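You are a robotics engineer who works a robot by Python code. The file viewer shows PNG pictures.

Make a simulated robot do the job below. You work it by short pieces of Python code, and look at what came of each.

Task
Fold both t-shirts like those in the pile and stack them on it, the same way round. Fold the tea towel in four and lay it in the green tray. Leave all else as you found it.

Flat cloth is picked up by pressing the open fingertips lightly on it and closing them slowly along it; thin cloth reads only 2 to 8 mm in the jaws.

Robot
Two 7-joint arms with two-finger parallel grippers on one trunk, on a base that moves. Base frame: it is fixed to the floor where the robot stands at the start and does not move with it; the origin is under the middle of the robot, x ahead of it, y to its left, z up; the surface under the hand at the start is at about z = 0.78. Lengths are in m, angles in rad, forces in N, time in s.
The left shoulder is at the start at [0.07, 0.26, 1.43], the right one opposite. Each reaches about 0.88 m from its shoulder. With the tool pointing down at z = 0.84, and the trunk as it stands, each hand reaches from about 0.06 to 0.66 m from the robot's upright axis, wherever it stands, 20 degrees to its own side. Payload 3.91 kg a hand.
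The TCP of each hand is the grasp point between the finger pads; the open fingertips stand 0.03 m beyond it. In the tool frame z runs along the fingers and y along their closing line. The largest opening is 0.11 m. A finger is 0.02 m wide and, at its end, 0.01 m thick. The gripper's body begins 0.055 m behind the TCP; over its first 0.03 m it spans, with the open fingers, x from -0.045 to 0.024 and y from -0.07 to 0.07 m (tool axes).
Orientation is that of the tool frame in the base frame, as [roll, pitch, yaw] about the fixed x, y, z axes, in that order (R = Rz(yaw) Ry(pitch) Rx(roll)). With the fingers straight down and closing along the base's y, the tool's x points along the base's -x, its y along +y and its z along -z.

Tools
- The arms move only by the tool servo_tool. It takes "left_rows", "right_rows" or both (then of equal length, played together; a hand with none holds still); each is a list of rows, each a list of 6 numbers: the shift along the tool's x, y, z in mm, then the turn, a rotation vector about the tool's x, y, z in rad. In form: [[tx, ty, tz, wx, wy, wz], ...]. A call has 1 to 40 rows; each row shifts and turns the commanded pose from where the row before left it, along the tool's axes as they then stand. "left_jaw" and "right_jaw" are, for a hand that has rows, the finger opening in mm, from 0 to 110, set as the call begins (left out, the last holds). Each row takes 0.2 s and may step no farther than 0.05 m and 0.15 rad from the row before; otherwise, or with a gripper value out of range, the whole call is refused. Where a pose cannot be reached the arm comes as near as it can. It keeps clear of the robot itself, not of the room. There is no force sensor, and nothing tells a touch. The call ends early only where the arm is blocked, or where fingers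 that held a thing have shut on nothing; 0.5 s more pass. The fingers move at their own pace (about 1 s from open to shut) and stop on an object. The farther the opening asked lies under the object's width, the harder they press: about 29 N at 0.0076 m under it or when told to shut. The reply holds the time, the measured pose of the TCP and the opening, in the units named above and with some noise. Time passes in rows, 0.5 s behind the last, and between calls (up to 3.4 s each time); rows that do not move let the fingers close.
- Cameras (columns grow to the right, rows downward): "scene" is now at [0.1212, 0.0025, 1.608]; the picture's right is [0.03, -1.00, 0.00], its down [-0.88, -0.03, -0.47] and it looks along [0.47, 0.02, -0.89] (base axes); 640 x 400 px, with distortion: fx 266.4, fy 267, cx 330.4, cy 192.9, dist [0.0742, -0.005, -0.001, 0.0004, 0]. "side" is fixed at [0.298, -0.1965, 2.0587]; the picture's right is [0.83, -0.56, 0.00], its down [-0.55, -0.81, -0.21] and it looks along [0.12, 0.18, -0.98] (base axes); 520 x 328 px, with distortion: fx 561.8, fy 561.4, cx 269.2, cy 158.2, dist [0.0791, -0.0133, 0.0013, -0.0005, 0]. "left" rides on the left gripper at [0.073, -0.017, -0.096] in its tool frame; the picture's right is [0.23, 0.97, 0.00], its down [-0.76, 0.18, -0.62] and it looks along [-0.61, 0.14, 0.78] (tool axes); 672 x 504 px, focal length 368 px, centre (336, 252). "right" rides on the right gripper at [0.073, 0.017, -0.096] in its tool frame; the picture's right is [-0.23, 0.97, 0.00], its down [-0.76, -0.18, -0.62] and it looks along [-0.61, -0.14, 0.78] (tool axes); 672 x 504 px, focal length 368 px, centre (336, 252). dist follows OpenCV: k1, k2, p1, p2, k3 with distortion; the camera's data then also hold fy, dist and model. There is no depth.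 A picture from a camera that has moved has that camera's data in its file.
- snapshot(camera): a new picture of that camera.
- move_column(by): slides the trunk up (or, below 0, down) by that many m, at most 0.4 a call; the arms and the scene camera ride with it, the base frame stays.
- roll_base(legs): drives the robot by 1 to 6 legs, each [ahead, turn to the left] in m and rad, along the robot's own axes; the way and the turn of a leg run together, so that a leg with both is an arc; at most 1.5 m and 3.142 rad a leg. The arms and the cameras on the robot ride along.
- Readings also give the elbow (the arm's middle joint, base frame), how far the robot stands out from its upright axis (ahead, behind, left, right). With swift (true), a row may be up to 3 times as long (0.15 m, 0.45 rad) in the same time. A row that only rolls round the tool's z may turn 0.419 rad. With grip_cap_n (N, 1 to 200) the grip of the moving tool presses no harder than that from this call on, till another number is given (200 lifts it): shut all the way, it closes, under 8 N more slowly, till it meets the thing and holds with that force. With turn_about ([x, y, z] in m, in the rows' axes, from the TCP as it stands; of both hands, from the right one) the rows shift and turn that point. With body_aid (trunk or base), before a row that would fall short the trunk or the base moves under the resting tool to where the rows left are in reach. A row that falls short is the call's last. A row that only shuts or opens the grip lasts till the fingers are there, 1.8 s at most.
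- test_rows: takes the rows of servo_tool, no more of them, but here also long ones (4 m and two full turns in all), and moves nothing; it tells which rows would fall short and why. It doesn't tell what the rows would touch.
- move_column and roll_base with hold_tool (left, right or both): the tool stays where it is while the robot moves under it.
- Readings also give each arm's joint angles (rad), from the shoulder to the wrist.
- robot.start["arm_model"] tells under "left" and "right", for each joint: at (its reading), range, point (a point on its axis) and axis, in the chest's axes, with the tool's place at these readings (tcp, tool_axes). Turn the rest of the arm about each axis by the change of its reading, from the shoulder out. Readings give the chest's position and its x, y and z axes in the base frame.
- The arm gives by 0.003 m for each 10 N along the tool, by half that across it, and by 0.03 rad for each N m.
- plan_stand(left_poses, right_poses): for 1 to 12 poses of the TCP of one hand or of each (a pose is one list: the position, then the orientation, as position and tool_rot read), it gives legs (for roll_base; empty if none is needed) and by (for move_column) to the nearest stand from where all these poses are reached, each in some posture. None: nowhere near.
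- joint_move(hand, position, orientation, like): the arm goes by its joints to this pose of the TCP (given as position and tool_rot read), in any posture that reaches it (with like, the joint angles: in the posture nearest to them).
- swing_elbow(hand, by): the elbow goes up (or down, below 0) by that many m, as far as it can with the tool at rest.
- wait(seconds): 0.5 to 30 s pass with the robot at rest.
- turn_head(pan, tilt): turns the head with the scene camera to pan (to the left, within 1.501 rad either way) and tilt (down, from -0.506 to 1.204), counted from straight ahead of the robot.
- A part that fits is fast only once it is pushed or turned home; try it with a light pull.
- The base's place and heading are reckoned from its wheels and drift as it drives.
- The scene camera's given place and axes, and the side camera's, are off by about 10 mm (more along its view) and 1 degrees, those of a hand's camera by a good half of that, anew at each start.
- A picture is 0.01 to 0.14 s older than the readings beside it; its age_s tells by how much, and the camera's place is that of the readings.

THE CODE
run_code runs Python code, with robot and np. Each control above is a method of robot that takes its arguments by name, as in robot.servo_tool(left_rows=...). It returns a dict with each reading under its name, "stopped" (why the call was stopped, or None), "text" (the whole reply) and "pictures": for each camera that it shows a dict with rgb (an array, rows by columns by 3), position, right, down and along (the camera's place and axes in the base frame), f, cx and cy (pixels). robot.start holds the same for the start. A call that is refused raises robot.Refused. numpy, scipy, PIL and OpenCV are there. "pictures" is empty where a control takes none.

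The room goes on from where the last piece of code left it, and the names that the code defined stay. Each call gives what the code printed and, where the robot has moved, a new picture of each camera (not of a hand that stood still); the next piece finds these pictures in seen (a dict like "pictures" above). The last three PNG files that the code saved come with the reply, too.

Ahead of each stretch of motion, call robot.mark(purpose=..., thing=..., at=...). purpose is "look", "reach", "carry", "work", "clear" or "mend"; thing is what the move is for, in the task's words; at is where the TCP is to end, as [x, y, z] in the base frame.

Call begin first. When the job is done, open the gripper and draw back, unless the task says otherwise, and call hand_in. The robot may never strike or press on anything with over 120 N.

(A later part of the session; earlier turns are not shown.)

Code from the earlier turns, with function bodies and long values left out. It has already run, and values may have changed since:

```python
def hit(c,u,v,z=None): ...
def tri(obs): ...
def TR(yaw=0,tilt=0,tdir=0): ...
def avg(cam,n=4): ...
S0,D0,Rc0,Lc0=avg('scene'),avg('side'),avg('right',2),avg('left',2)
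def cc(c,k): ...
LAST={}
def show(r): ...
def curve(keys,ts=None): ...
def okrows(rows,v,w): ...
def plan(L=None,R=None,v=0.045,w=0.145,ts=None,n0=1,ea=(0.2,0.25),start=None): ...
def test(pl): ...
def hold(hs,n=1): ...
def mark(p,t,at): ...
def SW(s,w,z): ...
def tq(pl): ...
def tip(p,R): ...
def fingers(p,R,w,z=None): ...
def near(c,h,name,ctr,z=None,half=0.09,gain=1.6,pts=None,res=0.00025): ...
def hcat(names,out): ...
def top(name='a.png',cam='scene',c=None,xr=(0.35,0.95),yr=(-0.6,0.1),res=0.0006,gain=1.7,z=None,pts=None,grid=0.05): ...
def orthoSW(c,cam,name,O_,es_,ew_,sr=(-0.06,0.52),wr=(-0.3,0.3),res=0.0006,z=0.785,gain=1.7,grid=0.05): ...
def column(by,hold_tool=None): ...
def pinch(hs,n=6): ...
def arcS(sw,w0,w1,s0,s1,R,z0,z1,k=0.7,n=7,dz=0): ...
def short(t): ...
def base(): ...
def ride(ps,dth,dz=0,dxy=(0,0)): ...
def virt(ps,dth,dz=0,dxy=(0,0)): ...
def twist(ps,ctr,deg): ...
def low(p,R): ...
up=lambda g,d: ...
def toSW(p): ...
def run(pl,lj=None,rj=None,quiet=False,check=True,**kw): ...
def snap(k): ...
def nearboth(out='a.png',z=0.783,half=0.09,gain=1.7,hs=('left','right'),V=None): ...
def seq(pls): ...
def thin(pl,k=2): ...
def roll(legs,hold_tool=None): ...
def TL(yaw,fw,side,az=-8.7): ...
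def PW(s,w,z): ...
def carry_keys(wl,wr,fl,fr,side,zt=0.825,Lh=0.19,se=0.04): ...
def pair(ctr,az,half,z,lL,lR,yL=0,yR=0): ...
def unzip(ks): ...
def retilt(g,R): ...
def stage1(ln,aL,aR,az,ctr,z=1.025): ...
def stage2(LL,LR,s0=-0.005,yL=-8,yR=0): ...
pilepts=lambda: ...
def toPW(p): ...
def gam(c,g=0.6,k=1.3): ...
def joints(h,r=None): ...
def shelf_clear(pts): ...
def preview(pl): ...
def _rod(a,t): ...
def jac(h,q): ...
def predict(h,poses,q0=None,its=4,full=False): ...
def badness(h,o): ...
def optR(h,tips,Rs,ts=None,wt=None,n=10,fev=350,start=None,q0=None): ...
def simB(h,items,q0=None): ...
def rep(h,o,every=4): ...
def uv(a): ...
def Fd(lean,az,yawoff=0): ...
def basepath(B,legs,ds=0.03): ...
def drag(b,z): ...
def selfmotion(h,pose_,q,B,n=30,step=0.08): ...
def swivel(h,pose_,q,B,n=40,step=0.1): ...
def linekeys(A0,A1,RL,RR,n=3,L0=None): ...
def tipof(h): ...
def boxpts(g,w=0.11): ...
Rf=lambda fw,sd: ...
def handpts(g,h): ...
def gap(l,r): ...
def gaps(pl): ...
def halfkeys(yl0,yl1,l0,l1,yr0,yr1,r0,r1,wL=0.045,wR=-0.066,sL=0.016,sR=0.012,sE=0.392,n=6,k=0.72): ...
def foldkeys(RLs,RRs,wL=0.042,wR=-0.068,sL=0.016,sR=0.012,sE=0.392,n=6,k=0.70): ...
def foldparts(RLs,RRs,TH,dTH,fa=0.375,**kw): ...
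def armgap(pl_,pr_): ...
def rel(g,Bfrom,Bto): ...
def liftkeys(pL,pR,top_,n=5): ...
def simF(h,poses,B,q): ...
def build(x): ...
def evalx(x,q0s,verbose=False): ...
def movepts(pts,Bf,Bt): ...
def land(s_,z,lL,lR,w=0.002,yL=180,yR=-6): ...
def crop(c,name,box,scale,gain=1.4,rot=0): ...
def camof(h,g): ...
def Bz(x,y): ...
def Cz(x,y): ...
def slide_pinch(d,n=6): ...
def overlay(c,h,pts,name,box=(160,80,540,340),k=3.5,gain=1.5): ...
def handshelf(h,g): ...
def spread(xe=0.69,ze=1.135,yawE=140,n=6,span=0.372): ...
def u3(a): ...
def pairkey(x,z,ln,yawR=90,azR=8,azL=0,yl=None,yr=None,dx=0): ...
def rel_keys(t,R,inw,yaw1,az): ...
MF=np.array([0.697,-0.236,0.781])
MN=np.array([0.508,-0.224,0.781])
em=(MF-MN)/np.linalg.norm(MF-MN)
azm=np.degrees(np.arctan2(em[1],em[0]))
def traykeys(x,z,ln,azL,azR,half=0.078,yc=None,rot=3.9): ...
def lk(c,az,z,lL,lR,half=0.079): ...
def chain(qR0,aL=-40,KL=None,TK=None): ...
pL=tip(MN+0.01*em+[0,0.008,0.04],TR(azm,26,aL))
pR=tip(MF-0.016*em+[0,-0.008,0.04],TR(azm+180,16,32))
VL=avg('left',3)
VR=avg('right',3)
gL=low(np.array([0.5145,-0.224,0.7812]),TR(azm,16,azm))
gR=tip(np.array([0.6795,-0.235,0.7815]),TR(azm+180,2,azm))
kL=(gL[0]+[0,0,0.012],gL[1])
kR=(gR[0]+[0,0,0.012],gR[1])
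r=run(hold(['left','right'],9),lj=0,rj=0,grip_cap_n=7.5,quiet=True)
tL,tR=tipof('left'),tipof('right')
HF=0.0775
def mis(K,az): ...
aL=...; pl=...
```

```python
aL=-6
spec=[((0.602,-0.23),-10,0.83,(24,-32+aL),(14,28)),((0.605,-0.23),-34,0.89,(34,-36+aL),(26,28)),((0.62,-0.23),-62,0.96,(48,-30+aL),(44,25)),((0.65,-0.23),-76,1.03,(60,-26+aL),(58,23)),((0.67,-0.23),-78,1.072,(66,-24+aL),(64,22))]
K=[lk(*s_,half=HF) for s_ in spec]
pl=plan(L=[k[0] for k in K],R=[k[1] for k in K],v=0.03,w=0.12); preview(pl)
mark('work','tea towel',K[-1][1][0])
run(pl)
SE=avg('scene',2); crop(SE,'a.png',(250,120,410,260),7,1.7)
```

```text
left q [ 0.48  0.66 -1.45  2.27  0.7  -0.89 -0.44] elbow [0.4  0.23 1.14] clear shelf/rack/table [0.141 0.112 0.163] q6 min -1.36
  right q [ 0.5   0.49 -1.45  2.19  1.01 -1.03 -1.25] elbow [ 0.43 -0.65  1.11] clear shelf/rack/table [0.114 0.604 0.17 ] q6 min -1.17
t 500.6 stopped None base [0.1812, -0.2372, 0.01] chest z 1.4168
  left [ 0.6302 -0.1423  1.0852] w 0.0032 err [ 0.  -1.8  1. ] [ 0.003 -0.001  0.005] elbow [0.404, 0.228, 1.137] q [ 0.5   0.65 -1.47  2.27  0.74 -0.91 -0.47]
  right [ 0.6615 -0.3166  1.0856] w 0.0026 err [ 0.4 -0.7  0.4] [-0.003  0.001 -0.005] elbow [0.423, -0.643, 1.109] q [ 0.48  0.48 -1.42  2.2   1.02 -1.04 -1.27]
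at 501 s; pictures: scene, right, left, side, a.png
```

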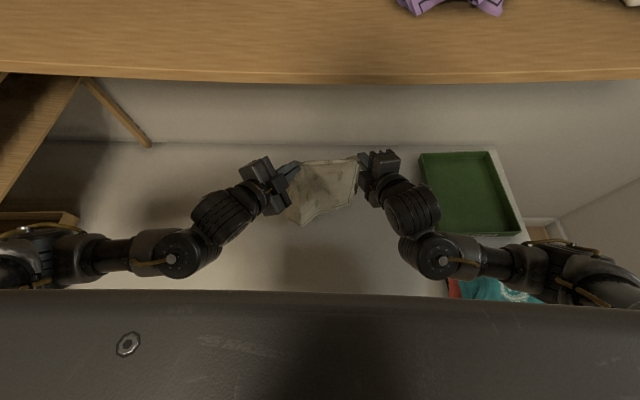

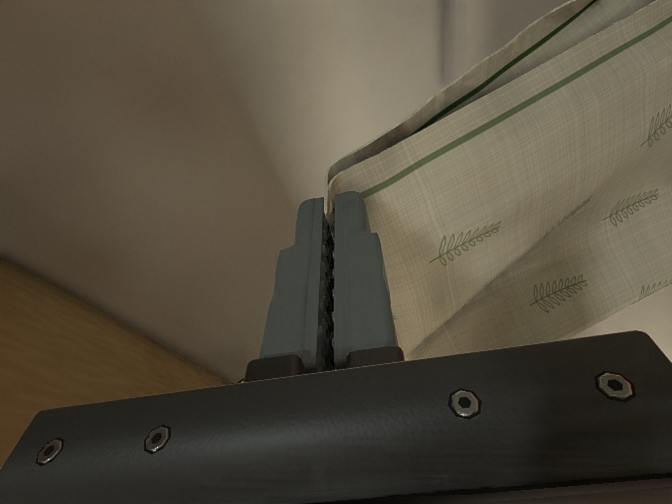

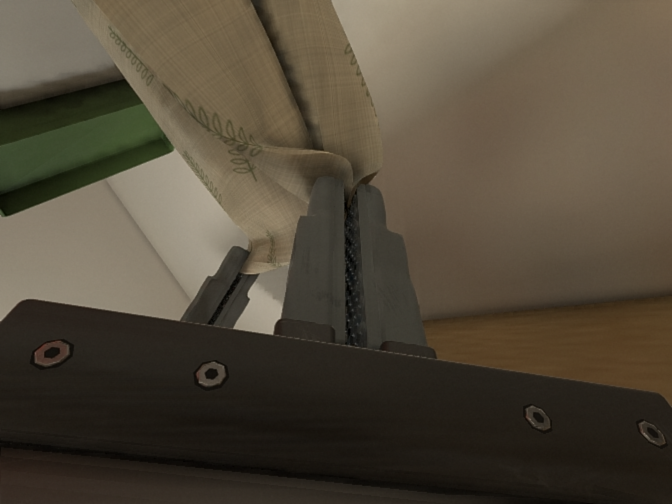

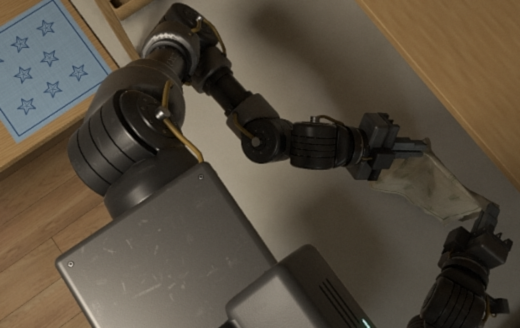

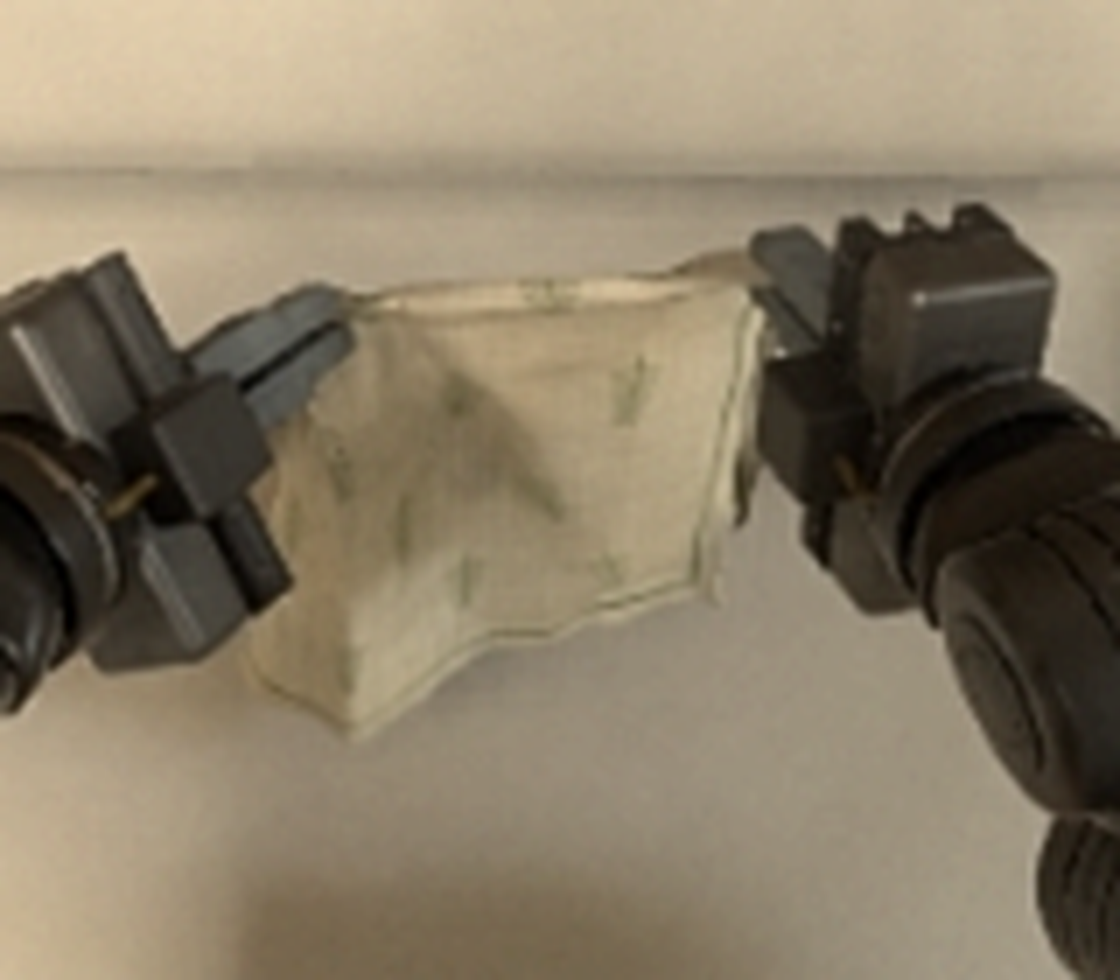

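```python
VR=avg('right',4); VL=avg('left',4); SE=avg('scene',6); DE=avg('side',6)
crop(VR,'a.png',(290,0,672,350),3,1.8)
crop(SE,'t1.png',(270,145,380,235),8,1.9); crop(DE,'t2.png',(370,140,505,235),7.5,1.9); hcat(['t1.png','t2.png'],'b.png')
crop(VL,'c.png',(60,0,420,330),3,1.6)
```

```text
at 502 s; pictures: a.png, b.png, c.png
```

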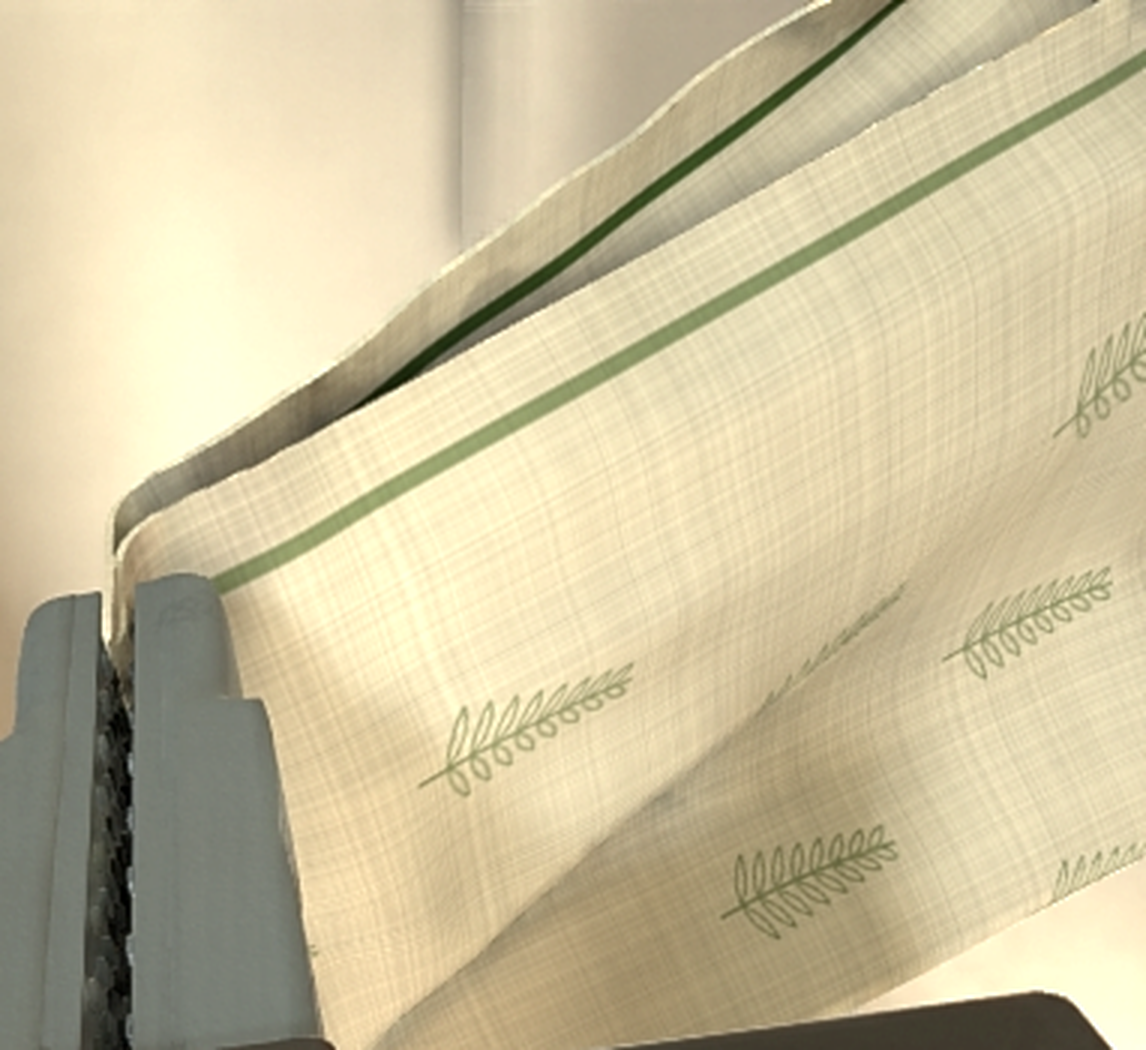

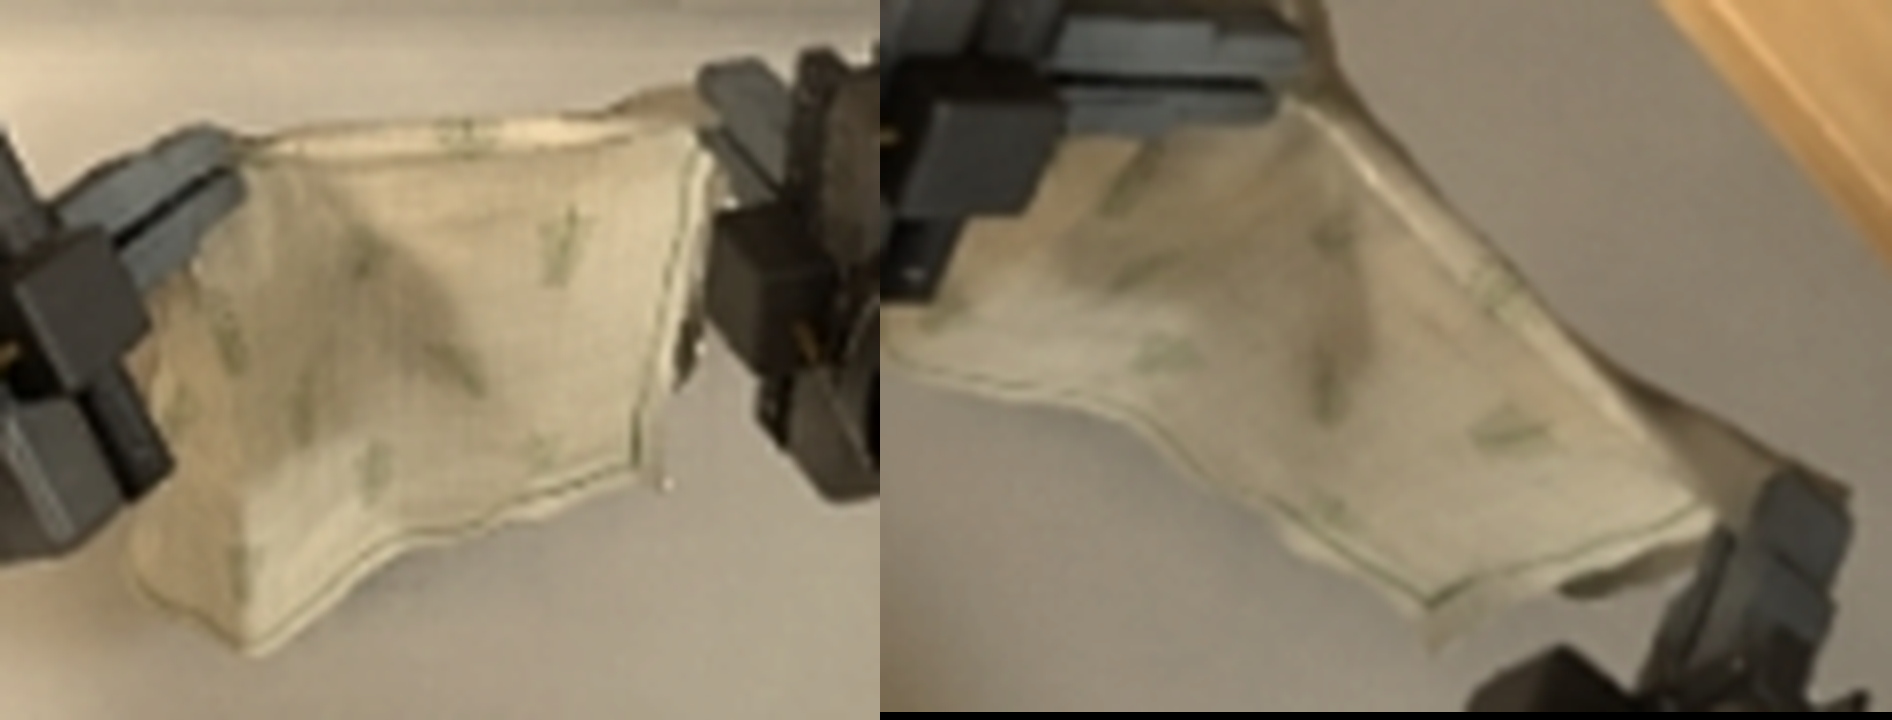

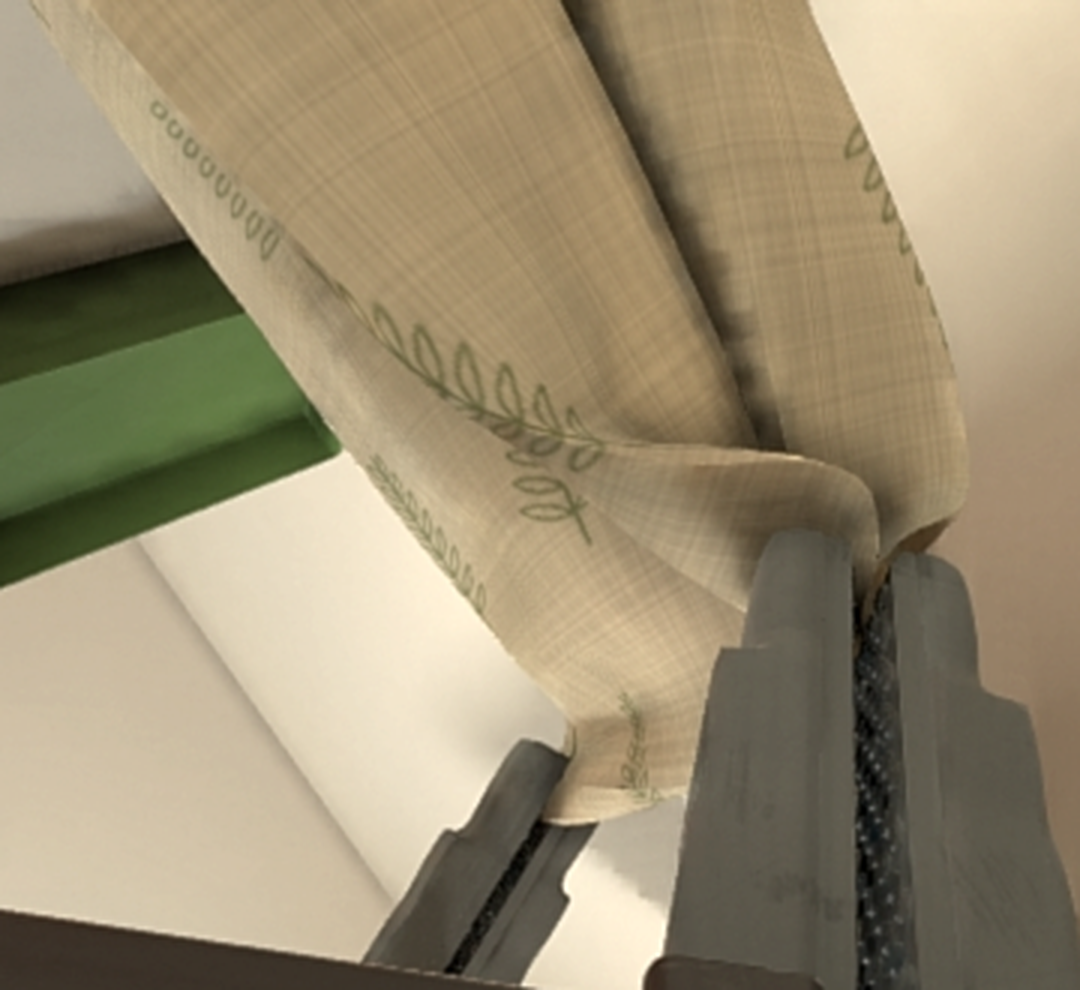

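```python
spec=[((0.72,-0.235),-82,1.06,(64,-28),(62,20)),((0.755,-0.24),-86,1.03,(58,-26),(56,18)),((0.70,-0.24),-88,0.975,(50,-26),(48,20)),((0.61,-0.24),-88,0.89,(37,-28),(35,24)),((0.535,-0.24),-88,0.825,(26,-30),(24,28)),((0.505,-0.24),-88,0.80,(22,-30),(20,28))]
K=[lk(*s_,half=HF) for s_ in spec]
pl=plan(L=[k[0] for k in K],R=[k[1] for k in K],v=0.03,w=0.12); print(len(pl['left']),gaps(pl).min())
for h in pl: rep(h,predict(h,pl[h]),4)
print(short(tq(pl))[:200])
```

```text
21 0.092
   l 0 [ 0.52  0.66 -1.48  2.26  0.71 -0.9  -0.43] elb [0.41 0.23 1.14] wr [ 0.48 -0.05  1.16] clr [0.14 0.12 0.29] e 0.001
   l 4 [ 0.74  0.63 -1.5   2.05  0.33 -0.95 -0.08] elb [0.47 0.22 1.18] wr [ 0.56 -0.07  1.15] clr [0.11 0.13 0.3 ] e 0.0
   l 8 [ 0.73  0.59 -1.55  1.97  0.11 -1.03  0.04] elb [0.47 0.21 1.17] wr [ 0.54 -0.09  1.12] clr [0.13 0.14 0.28] e 0.001
   l 12 [ 0.62  0.56 -1.57  1.95 -0.02 -1.09  0.15] elb [0.44 0.2  1.14] wr [ 0.49 -0.1   1.07] clr [0.16 0.15 0.24] e 0.001
   l 16 [ 0.48  0.51 -1.54  1.87 -0.23 -1.13  0.28] elb [0.41 0.18 1.11] wr [ 0.45 -0.11  1.02] clr [0.2  0.17 0.19] e 0.001
   l 20 [ 0.43  0.48 -1.54  1.82 -0.28 -1.14  0.31] elb [0.4  0.17 1.1 ] wr [ 0.43 -0.12  1.  ] clr [0.21 0.18 0.17] e 0.0
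   r 0 [ 0.5   0.49 -1.43  2.19  0.99 -1.04 -1.23] elb [ 0.43 -0.65  1.11] wr [ 0.51 -0.38  1.17] clr [0.13 0.74 0.27] e 0.0
   r 4 [ 0.64  0.54 -1.32  1.98  0.33 -1.1  -0.5 ] elb [ 0.47 -0.66  1.15] wr [ 0.58 -0.38  1.16] clr [0.1  0.74 0.3 ] e 0.002
   r 8 [ 0.51  0.53 -1.26  1.98  0.11 -1.15 -0.3 ] elb [ 0.43 -0.66  1.12] wr [ 0.54 -0.37  1.12] clr [0.15 0.73 0.27] e 0.001
   r 12 [ 0.36  0.52 -1.22  1.95 -0.08 -1.17 -0.18] elb [ 0.39 -0.66  1.1 ] wr [ 0.5  -0.37  1.07] clr [0.21 0.73 0.24] e 0.001
   r 16 [ 0.22  0.47 -1.15  1.87 -0.28 -1.19 -0.09] elb [ 0.34 -0.64  1.08] wr [ 0.46 -0.36  1.03] clr [0.26 0.72 0.19] e 0.001
   r 20 [ 0.18  0.45 -1.18  1.82 -0.28 -1.2  -0.09] elb [ 0.33 -0.63  1.07] wr [ 0.44 -0.35  1.01] clr [0.28 0.71 0.17] e 0.0
every row is in reach
at 502 s; pictures: scene, side
```

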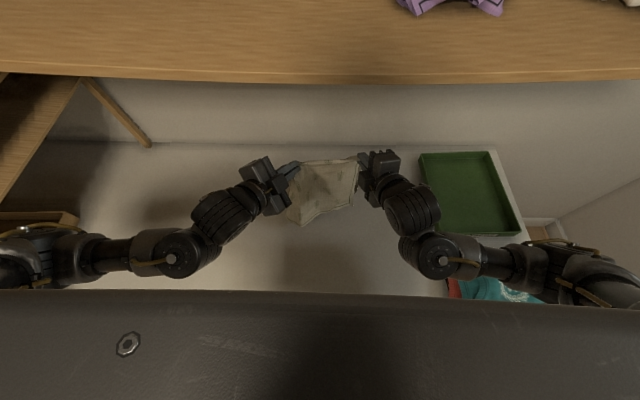

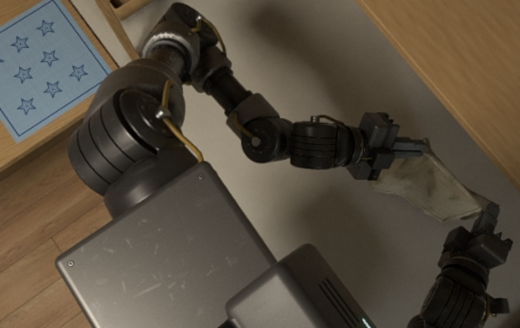

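```python
import inspect
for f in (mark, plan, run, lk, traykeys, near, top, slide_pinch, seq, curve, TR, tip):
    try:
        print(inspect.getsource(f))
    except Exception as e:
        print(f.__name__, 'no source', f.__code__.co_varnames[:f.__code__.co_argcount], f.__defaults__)
print(type(pl), pl.keys() if isinstance(pl,dict) else len(pl))
print(spec)
print(base())
show()
```

```text
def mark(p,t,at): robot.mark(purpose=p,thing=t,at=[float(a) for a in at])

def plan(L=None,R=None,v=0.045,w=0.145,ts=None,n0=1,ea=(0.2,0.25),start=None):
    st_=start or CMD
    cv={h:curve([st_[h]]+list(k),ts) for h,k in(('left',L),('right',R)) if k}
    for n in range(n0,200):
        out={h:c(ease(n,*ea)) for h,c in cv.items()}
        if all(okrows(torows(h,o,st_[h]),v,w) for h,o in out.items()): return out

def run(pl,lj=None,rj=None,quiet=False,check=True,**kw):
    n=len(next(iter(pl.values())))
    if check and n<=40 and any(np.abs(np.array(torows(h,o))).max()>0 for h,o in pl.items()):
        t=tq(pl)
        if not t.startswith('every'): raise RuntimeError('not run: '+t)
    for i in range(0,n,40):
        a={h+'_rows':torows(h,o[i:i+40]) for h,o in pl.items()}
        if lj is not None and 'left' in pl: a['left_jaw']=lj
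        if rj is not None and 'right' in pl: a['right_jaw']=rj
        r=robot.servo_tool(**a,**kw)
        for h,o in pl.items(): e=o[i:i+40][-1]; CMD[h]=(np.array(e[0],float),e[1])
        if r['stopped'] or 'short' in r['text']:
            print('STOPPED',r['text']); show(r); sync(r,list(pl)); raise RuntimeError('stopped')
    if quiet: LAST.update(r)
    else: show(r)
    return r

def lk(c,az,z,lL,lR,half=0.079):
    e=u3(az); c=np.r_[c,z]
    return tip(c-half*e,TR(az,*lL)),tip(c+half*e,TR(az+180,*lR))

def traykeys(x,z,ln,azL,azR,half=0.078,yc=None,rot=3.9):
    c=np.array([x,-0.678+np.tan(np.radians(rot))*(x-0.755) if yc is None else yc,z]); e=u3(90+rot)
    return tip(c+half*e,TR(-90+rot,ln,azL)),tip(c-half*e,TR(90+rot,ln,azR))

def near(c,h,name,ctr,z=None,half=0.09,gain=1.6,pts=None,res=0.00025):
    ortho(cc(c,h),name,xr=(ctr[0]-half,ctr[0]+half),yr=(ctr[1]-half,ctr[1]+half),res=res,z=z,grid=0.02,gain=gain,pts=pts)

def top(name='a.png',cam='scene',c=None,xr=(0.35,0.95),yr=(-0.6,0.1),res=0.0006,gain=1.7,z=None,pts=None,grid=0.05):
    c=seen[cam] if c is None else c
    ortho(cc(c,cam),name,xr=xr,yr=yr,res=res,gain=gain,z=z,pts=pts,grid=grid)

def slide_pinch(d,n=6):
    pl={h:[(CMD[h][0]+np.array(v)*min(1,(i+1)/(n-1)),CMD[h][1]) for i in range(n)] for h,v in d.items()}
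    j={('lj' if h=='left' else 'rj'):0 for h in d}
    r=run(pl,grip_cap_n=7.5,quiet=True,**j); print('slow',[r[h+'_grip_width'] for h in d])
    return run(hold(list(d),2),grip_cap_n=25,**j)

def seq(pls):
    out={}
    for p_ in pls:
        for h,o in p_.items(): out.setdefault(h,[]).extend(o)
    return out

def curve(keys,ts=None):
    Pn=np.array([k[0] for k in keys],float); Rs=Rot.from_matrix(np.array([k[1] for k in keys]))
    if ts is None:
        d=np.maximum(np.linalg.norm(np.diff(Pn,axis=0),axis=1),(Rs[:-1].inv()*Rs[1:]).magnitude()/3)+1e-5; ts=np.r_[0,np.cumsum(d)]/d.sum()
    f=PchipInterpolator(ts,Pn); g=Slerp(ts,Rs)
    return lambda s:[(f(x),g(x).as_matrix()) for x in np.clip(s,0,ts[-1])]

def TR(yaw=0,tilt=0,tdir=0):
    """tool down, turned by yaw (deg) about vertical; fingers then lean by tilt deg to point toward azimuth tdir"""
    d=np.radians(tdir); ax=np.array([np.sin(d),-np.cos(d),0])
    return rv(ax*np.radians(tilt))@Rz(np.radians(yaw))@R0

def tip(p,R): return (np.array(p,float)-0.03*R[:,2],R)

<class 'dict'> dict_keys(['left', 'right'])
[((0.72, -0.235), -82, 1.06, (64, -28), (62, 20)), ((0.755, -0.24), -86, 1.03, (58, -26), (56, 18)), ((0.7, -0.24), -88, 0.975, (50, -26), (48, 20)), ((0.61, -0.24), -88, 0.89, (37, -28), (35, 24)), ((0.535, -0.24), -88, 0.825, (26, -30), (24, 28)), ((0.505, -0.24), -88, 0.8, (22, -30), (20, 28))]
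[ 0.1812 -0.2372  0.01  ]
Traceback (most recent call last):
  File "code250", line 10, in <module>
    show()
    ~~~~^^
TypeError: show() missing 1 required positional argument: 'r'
at 502 s; pictures: none, as the robot has not moved
```

```python
from PIL import Image
P={c:snap(c) for c in ('scene','side','left','right')}
for c in P: Image.fromarray(P[c]['rgb']).save(c+'_n.png')
print(tq(pl))
hcat(['left_n.png','right_n.png'],'a.png') if False else None
```

```text
every row is in reach
at 502 s; pictures: scene, side, side_n.png, left_n.png, right_n.png
```

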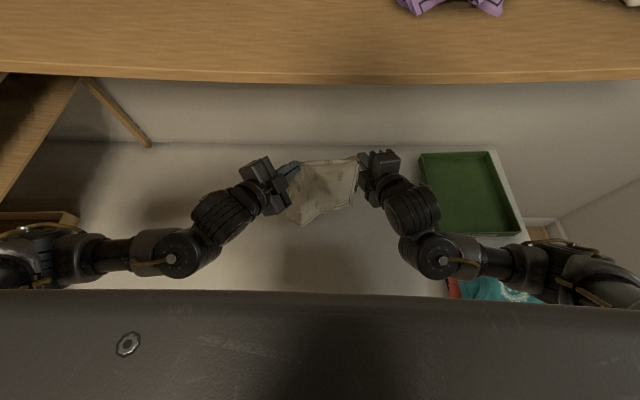

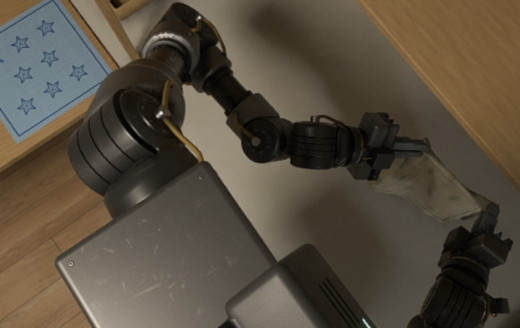

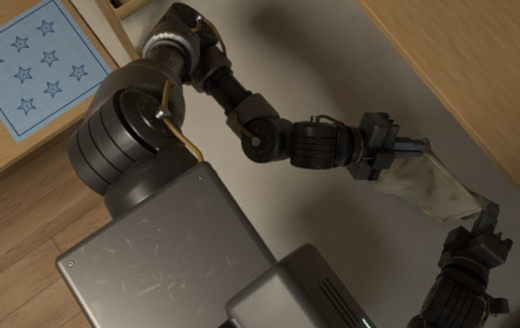

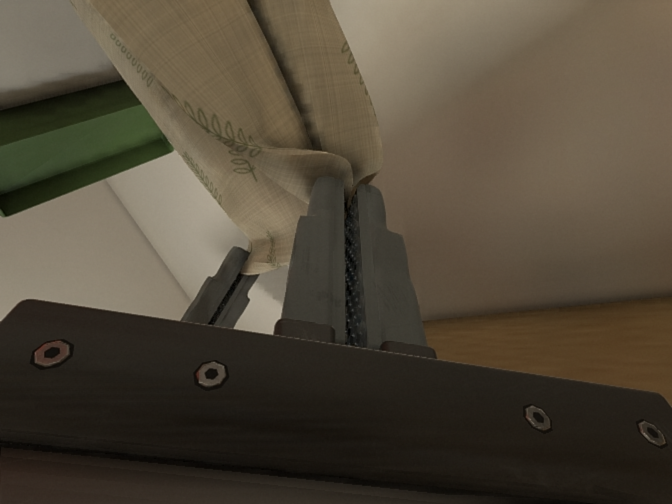

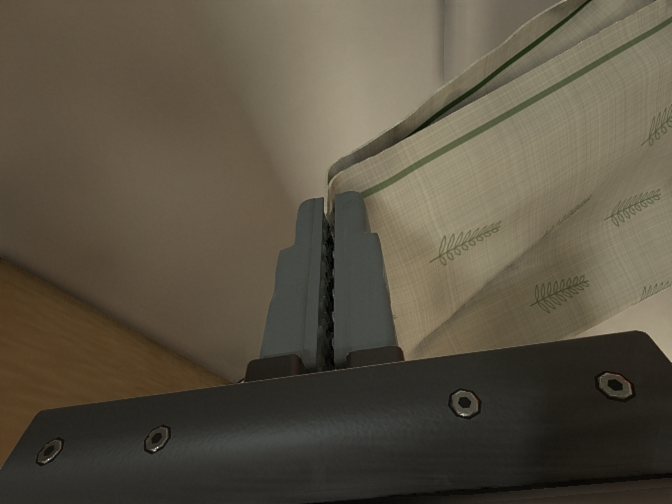

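```python
mark('mend','tea towel',pl['right'][-1][0])
r=run(pl)
```

```text
t 506.9 stopped None base [0.1812, -0.2372, 0.01] chest z 1.4171
  left [ 0.4935 -0.158   0.8284] w 0.0032 err [ 0.9 -1.1  0.6] [0.001 0.003 0.003] elbow [0.393, 0.169, 1.097] q [ 0.42  0.47 -1.51  1.82 -0.3  -1.14  0.3 ]
  right [ 0.4998 -0.3229  0.8295] w 0.0026 err [ 1.2 -0.6  1.3] [-0.003  0.001 -0.005] elbow [0.328, -0.633, 1.07] q [ 0.17  0.44 -1.15  1.82 -0.29 -1.2  -0.1 ]
at 507 s; pictures: scene, right, left, side
```

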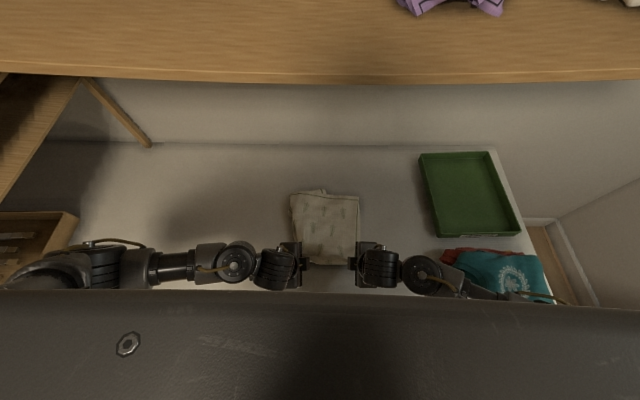

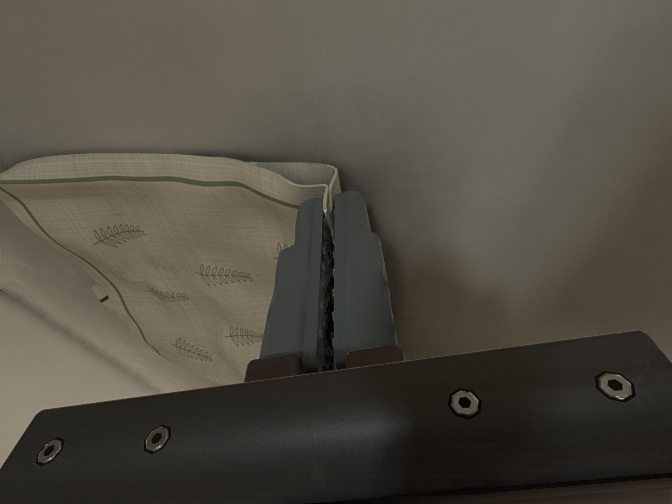

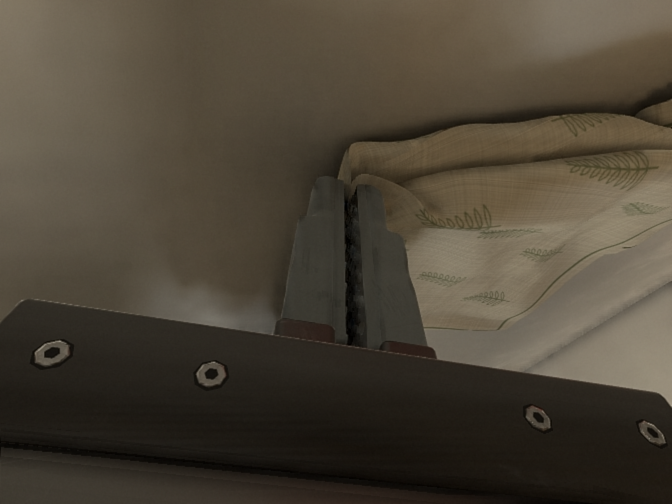

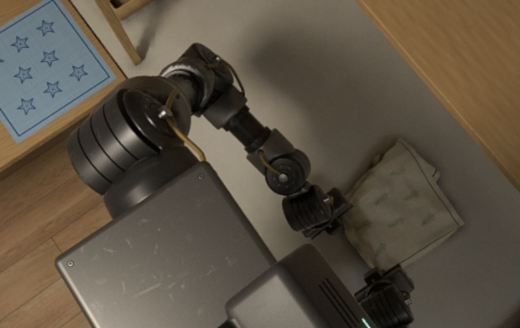

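```python
top('a1.png','side',xr=(0.42,0.85),yr=(-0.42,-0.04),res=0.0006,gain=2.0)
top('a2.png','scene',xr=(0.42,0.85),yr=(-0.42,-0.04),res=0.0006,gain=2.0)
hcat(['a1.png','a2.png'],'a.png')
```

```text
at 507 s; pictures: a.png
```

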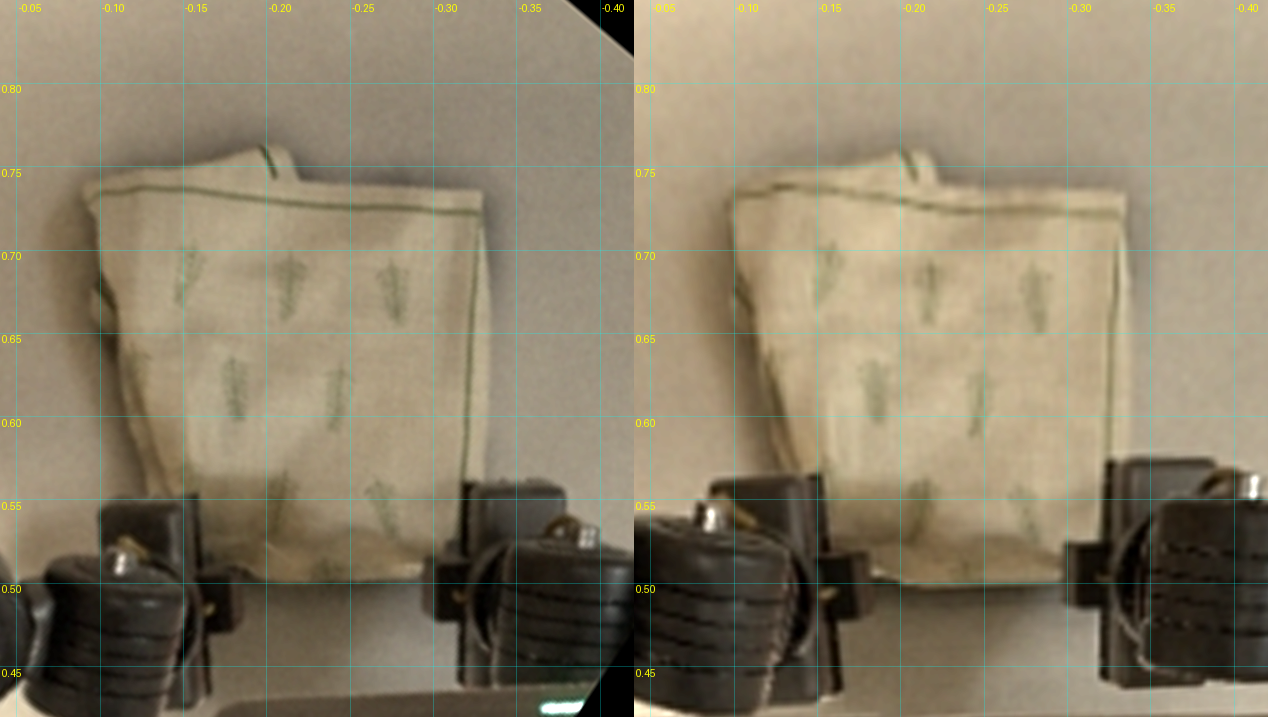

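```python
cl=avg('left',3); cr=avg('right',3); cs=avg('side',4)
crop(cl,'a.png',(320,80,672,360),3.2,gain=2.0)
crop(cr,'b.png',(0,120,380,400),3.2,gain=2.0)
crop(cs,'c.png',(320,120,480,300),6,gain=2.0)
```

```text
at 507 s; pictures: a.png, b.png, c.png
```

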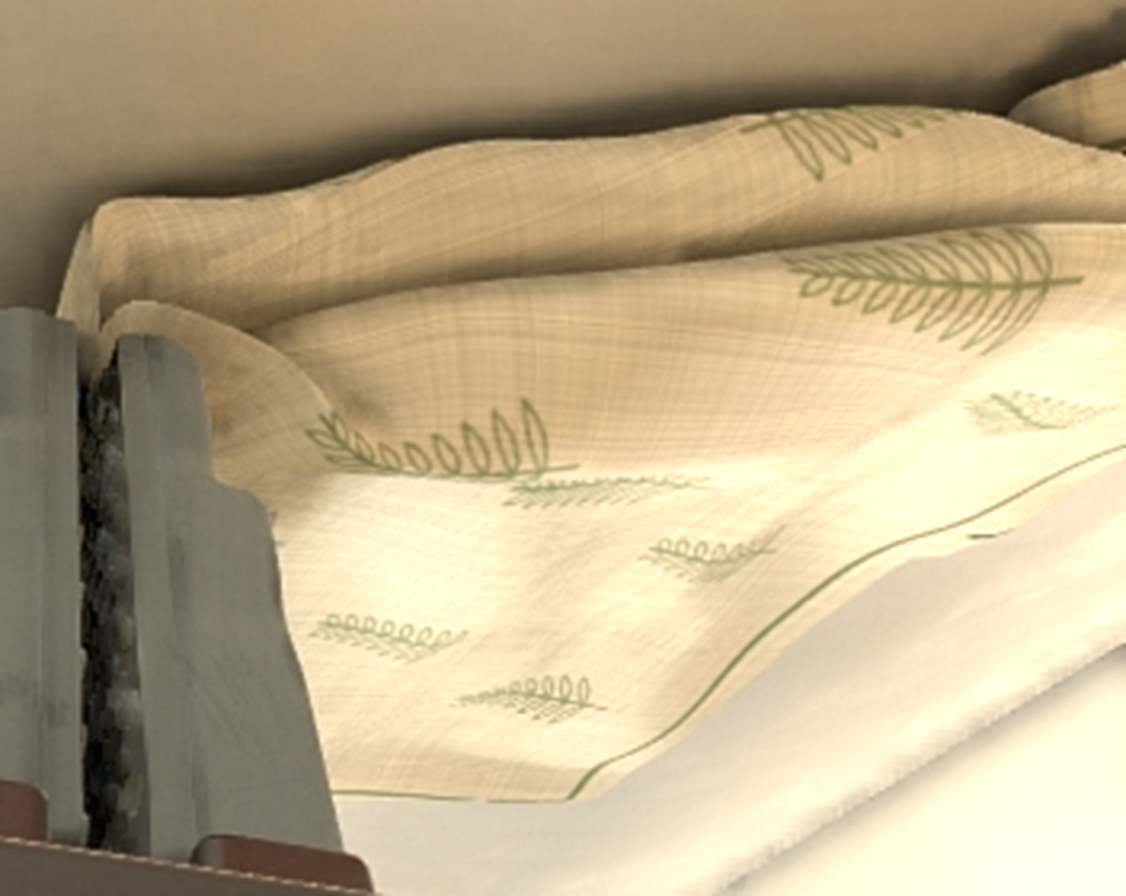

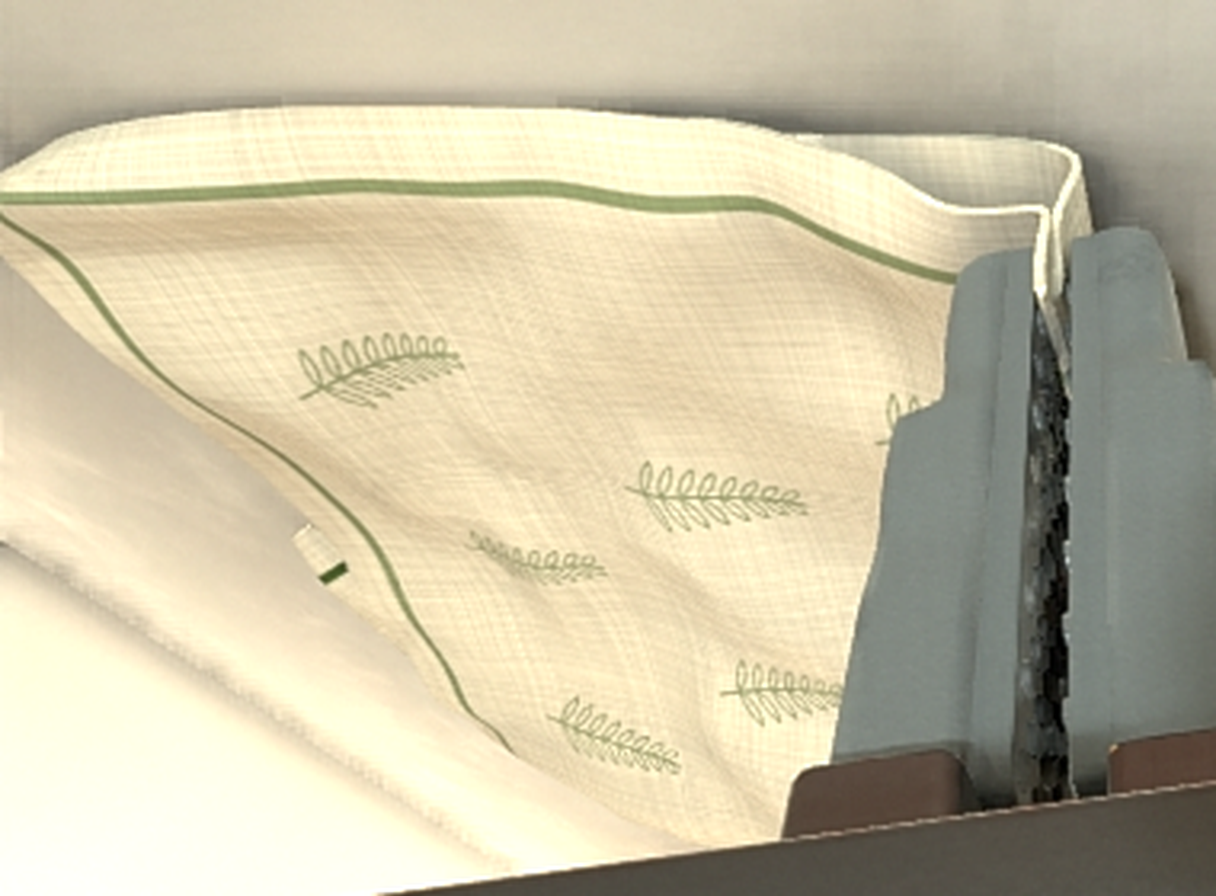

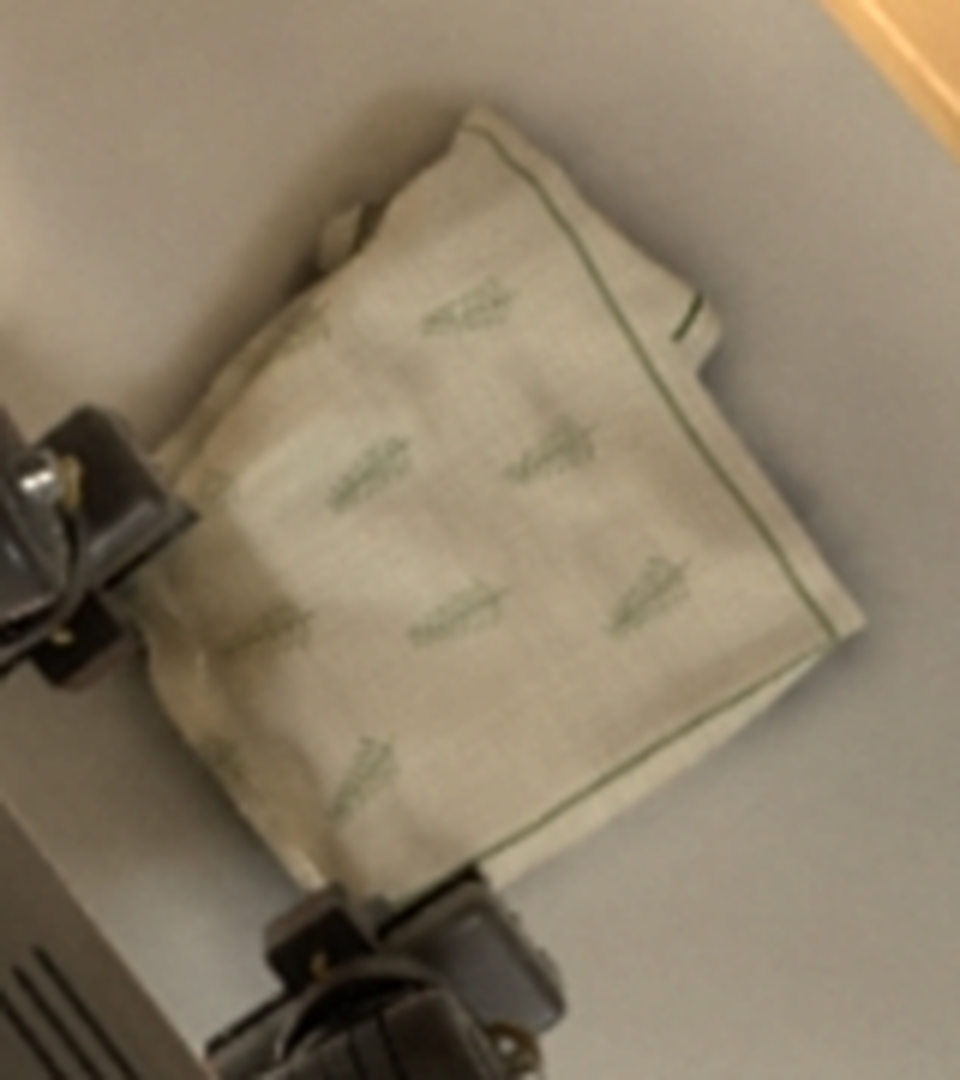

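```python
def pr(u,v): return (u/3.2,120+v/3.2)
def plf(u,v): return (320+u/3.2,80+v/3.2)
def ps(u,v): return (320+u/6,120+v/6)
CR=cc(cr,'right'); CL=cc(cl,'left'); CS=cc(cs,'side')
for uv in [(1075,150),(1040,138),(900,133),(790,133)]:
    print('bottom edge',hit(CR,*pr(*uv),0.783))
for uv in [(100,205),(300,190),(450,142),(870,105),(1000,115),(1060,80),(1120,60)]:
    print('bottom left',hit(CL,*plf(*uv),0.788))
```

```text
bottom edge [ 0.5111 -0.3265  0.783 ]
bottom edge [ 0.5154 -0.3284  0.783 ]
bottom edge [ 0.5351 -0.3297  0.783 ]
bottom edge [ 0.552  -0.3301  0.783 ]
bottom left [ 0.5027 -0.1458  0.788 ]
bottom left [ 0.5278 -0.1411  0.788 ]
bottom left [ 0.5448 -0.1324  0.788 ]
bottom left [ 0.6067 -0.1193  0.788 ]
bottom left [ 0.6325 -0.1175  0.788 ]
bottom left [ 0.6374 -0.1114  0.788 ]
bottom left [ 0.6451 -0.1073  0.788 ]
at 507 s; pictures: none, as the robot has not moved
```

```python
F={'cornerX':[(CS,*ps(835,637)),(CL,*plf(572,797))],
   'cornerTip':[(CS,*ps(865,622)),(CL,*plf(597,799))],
   'tab stripe end':[(CS,*ps(700,296)),(CR,*pr(323,580)),(CL,*plf(1005,532))],
   'fern far right':[(CS,*ps(650,600)),(CR,*pr(382,380)),(CL,*plf(530,690))],
   'fern far mid':[(CS,*ps(552,455)),(CR,*pr(538,562)),(CL,*plf(712,560))],
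   'fern far left':[(CS,*ps(468,308)),(CR,*pr(615,745)),(CL,*plf(1040,412))],
   'fern 2 right':[(CS,*ps(457,612)),(CR,*pr(715,497)),(CL,*plf(388,638))],
   'fern 2 left':[(CS,*ps(370,472)),(CR,*pr(795,692)),(CL,*plf(605,488))],
   'far left':[(CS,*ps(462,130)),(CR,*pr(515,752))]}
for k,o in F.items():
    p,e=tri(o); print(k,np.round(p,3),np.round(np.array(e)*1000,1))
```

```text
cornerX [ 0.717 -0.327  0.796] [0.4 0.4]
cornerTip [ 0.729 -0.329  0.797] [0.9 0.9]
tab stripe end [ 0.753 -0.201  0.796] [4.6 2.3 4.7]
fern far right [ 0.671 -0.278  0.787] [2.1 1.8 1.6]
fern far mid [ 0.673 -0.216  0.79 ] [2.8 2.1 2.2]
fern far left [ 0.677 -0.154  0.807] [2.2 1.6 2. ]
fern 2 right [ 0.608 -0.244  0.787] [3.8 1.1 3.2]
fern 2 left [ 0.611 -0.184  0.798] [3.2 0.9 2.9]
far left [ 0.733 -0.105  0.798] [13.6 13.6]
at 507 s; pictures: none, as the robot has not moved
```

```python
print(type(S0), list(S0.keys()) if isinstance(S0,dict) else '')
crop(robot.start['pictures']['scene'],'a.png',(0,0,640,400),2,gain=1.6)
crop(seen['scene'],'b.png',(320,100,640,330),3.5,gain=1.8)
print({k:v for k,v in LAST.items() if k not in('pictures','text')})
```

```text
<class 'dict'> ['position', 'right', 'down', 'along', 'f', 'cx', 'cy', 'fy', 'dist', 'model', 'age_s', 'rgb']
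{'stopped': None, 'clock': 506.9, 'left_position': [0.4935, -0.158, 0.8284], 'left_tool_rot': [2.815, 0.199, 1.576], 'left_grip_width': 0.0032, 'left_joint angles': [0.415, 0.473, -1.508, 1.819, -0.297, -1.145, 0.298], 'left_elbow': [0.393, 0.169, 1.097], 'right_position': [0.4998, -0.3229, 0.8295], 'right_tool_rot': [-2.827, 0.148, -1.517], 'right_grip_width': 0.0026, 'right_joint angles': [0.169, 0.442, -1.148, 1.824, -0.288, -1.204, -0.098], 'right_elbow': [0.328, -0.633, 1.07], 'trunk travel left (down, up)': [-0.927, 0.013], 'robot x, y, heading': [0.1812, -0.2372, 0.01], 'stands out': [0.35, 0.28, 0.47, 0.47], 'chest position': [0.1832, -0.2374, 1.4171], 'chest axes': [[1.0, 0.0079, -0.0002], [-0.0079, 1.0, -0.0001], [0.0002, 0.0001, 1.0]], 'head pan, tilt': [0.033, 1.087], "left joints allow a turn about the tool's z of": [4.538, -3.491], "right joints allow a turn about the tool's z of": [2.793, -4.538], 'right hand out of reach, approached as far as the arm can': 'row 1', 'stopped in row 12 (left hand)': 'the arm was blocked; the commanded pose is now the measured one', 'taken': '', 'left hand out of reach, approached as far as the arm can': 'row 1'}
at 507 s; pictures: a.png, b.png
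```

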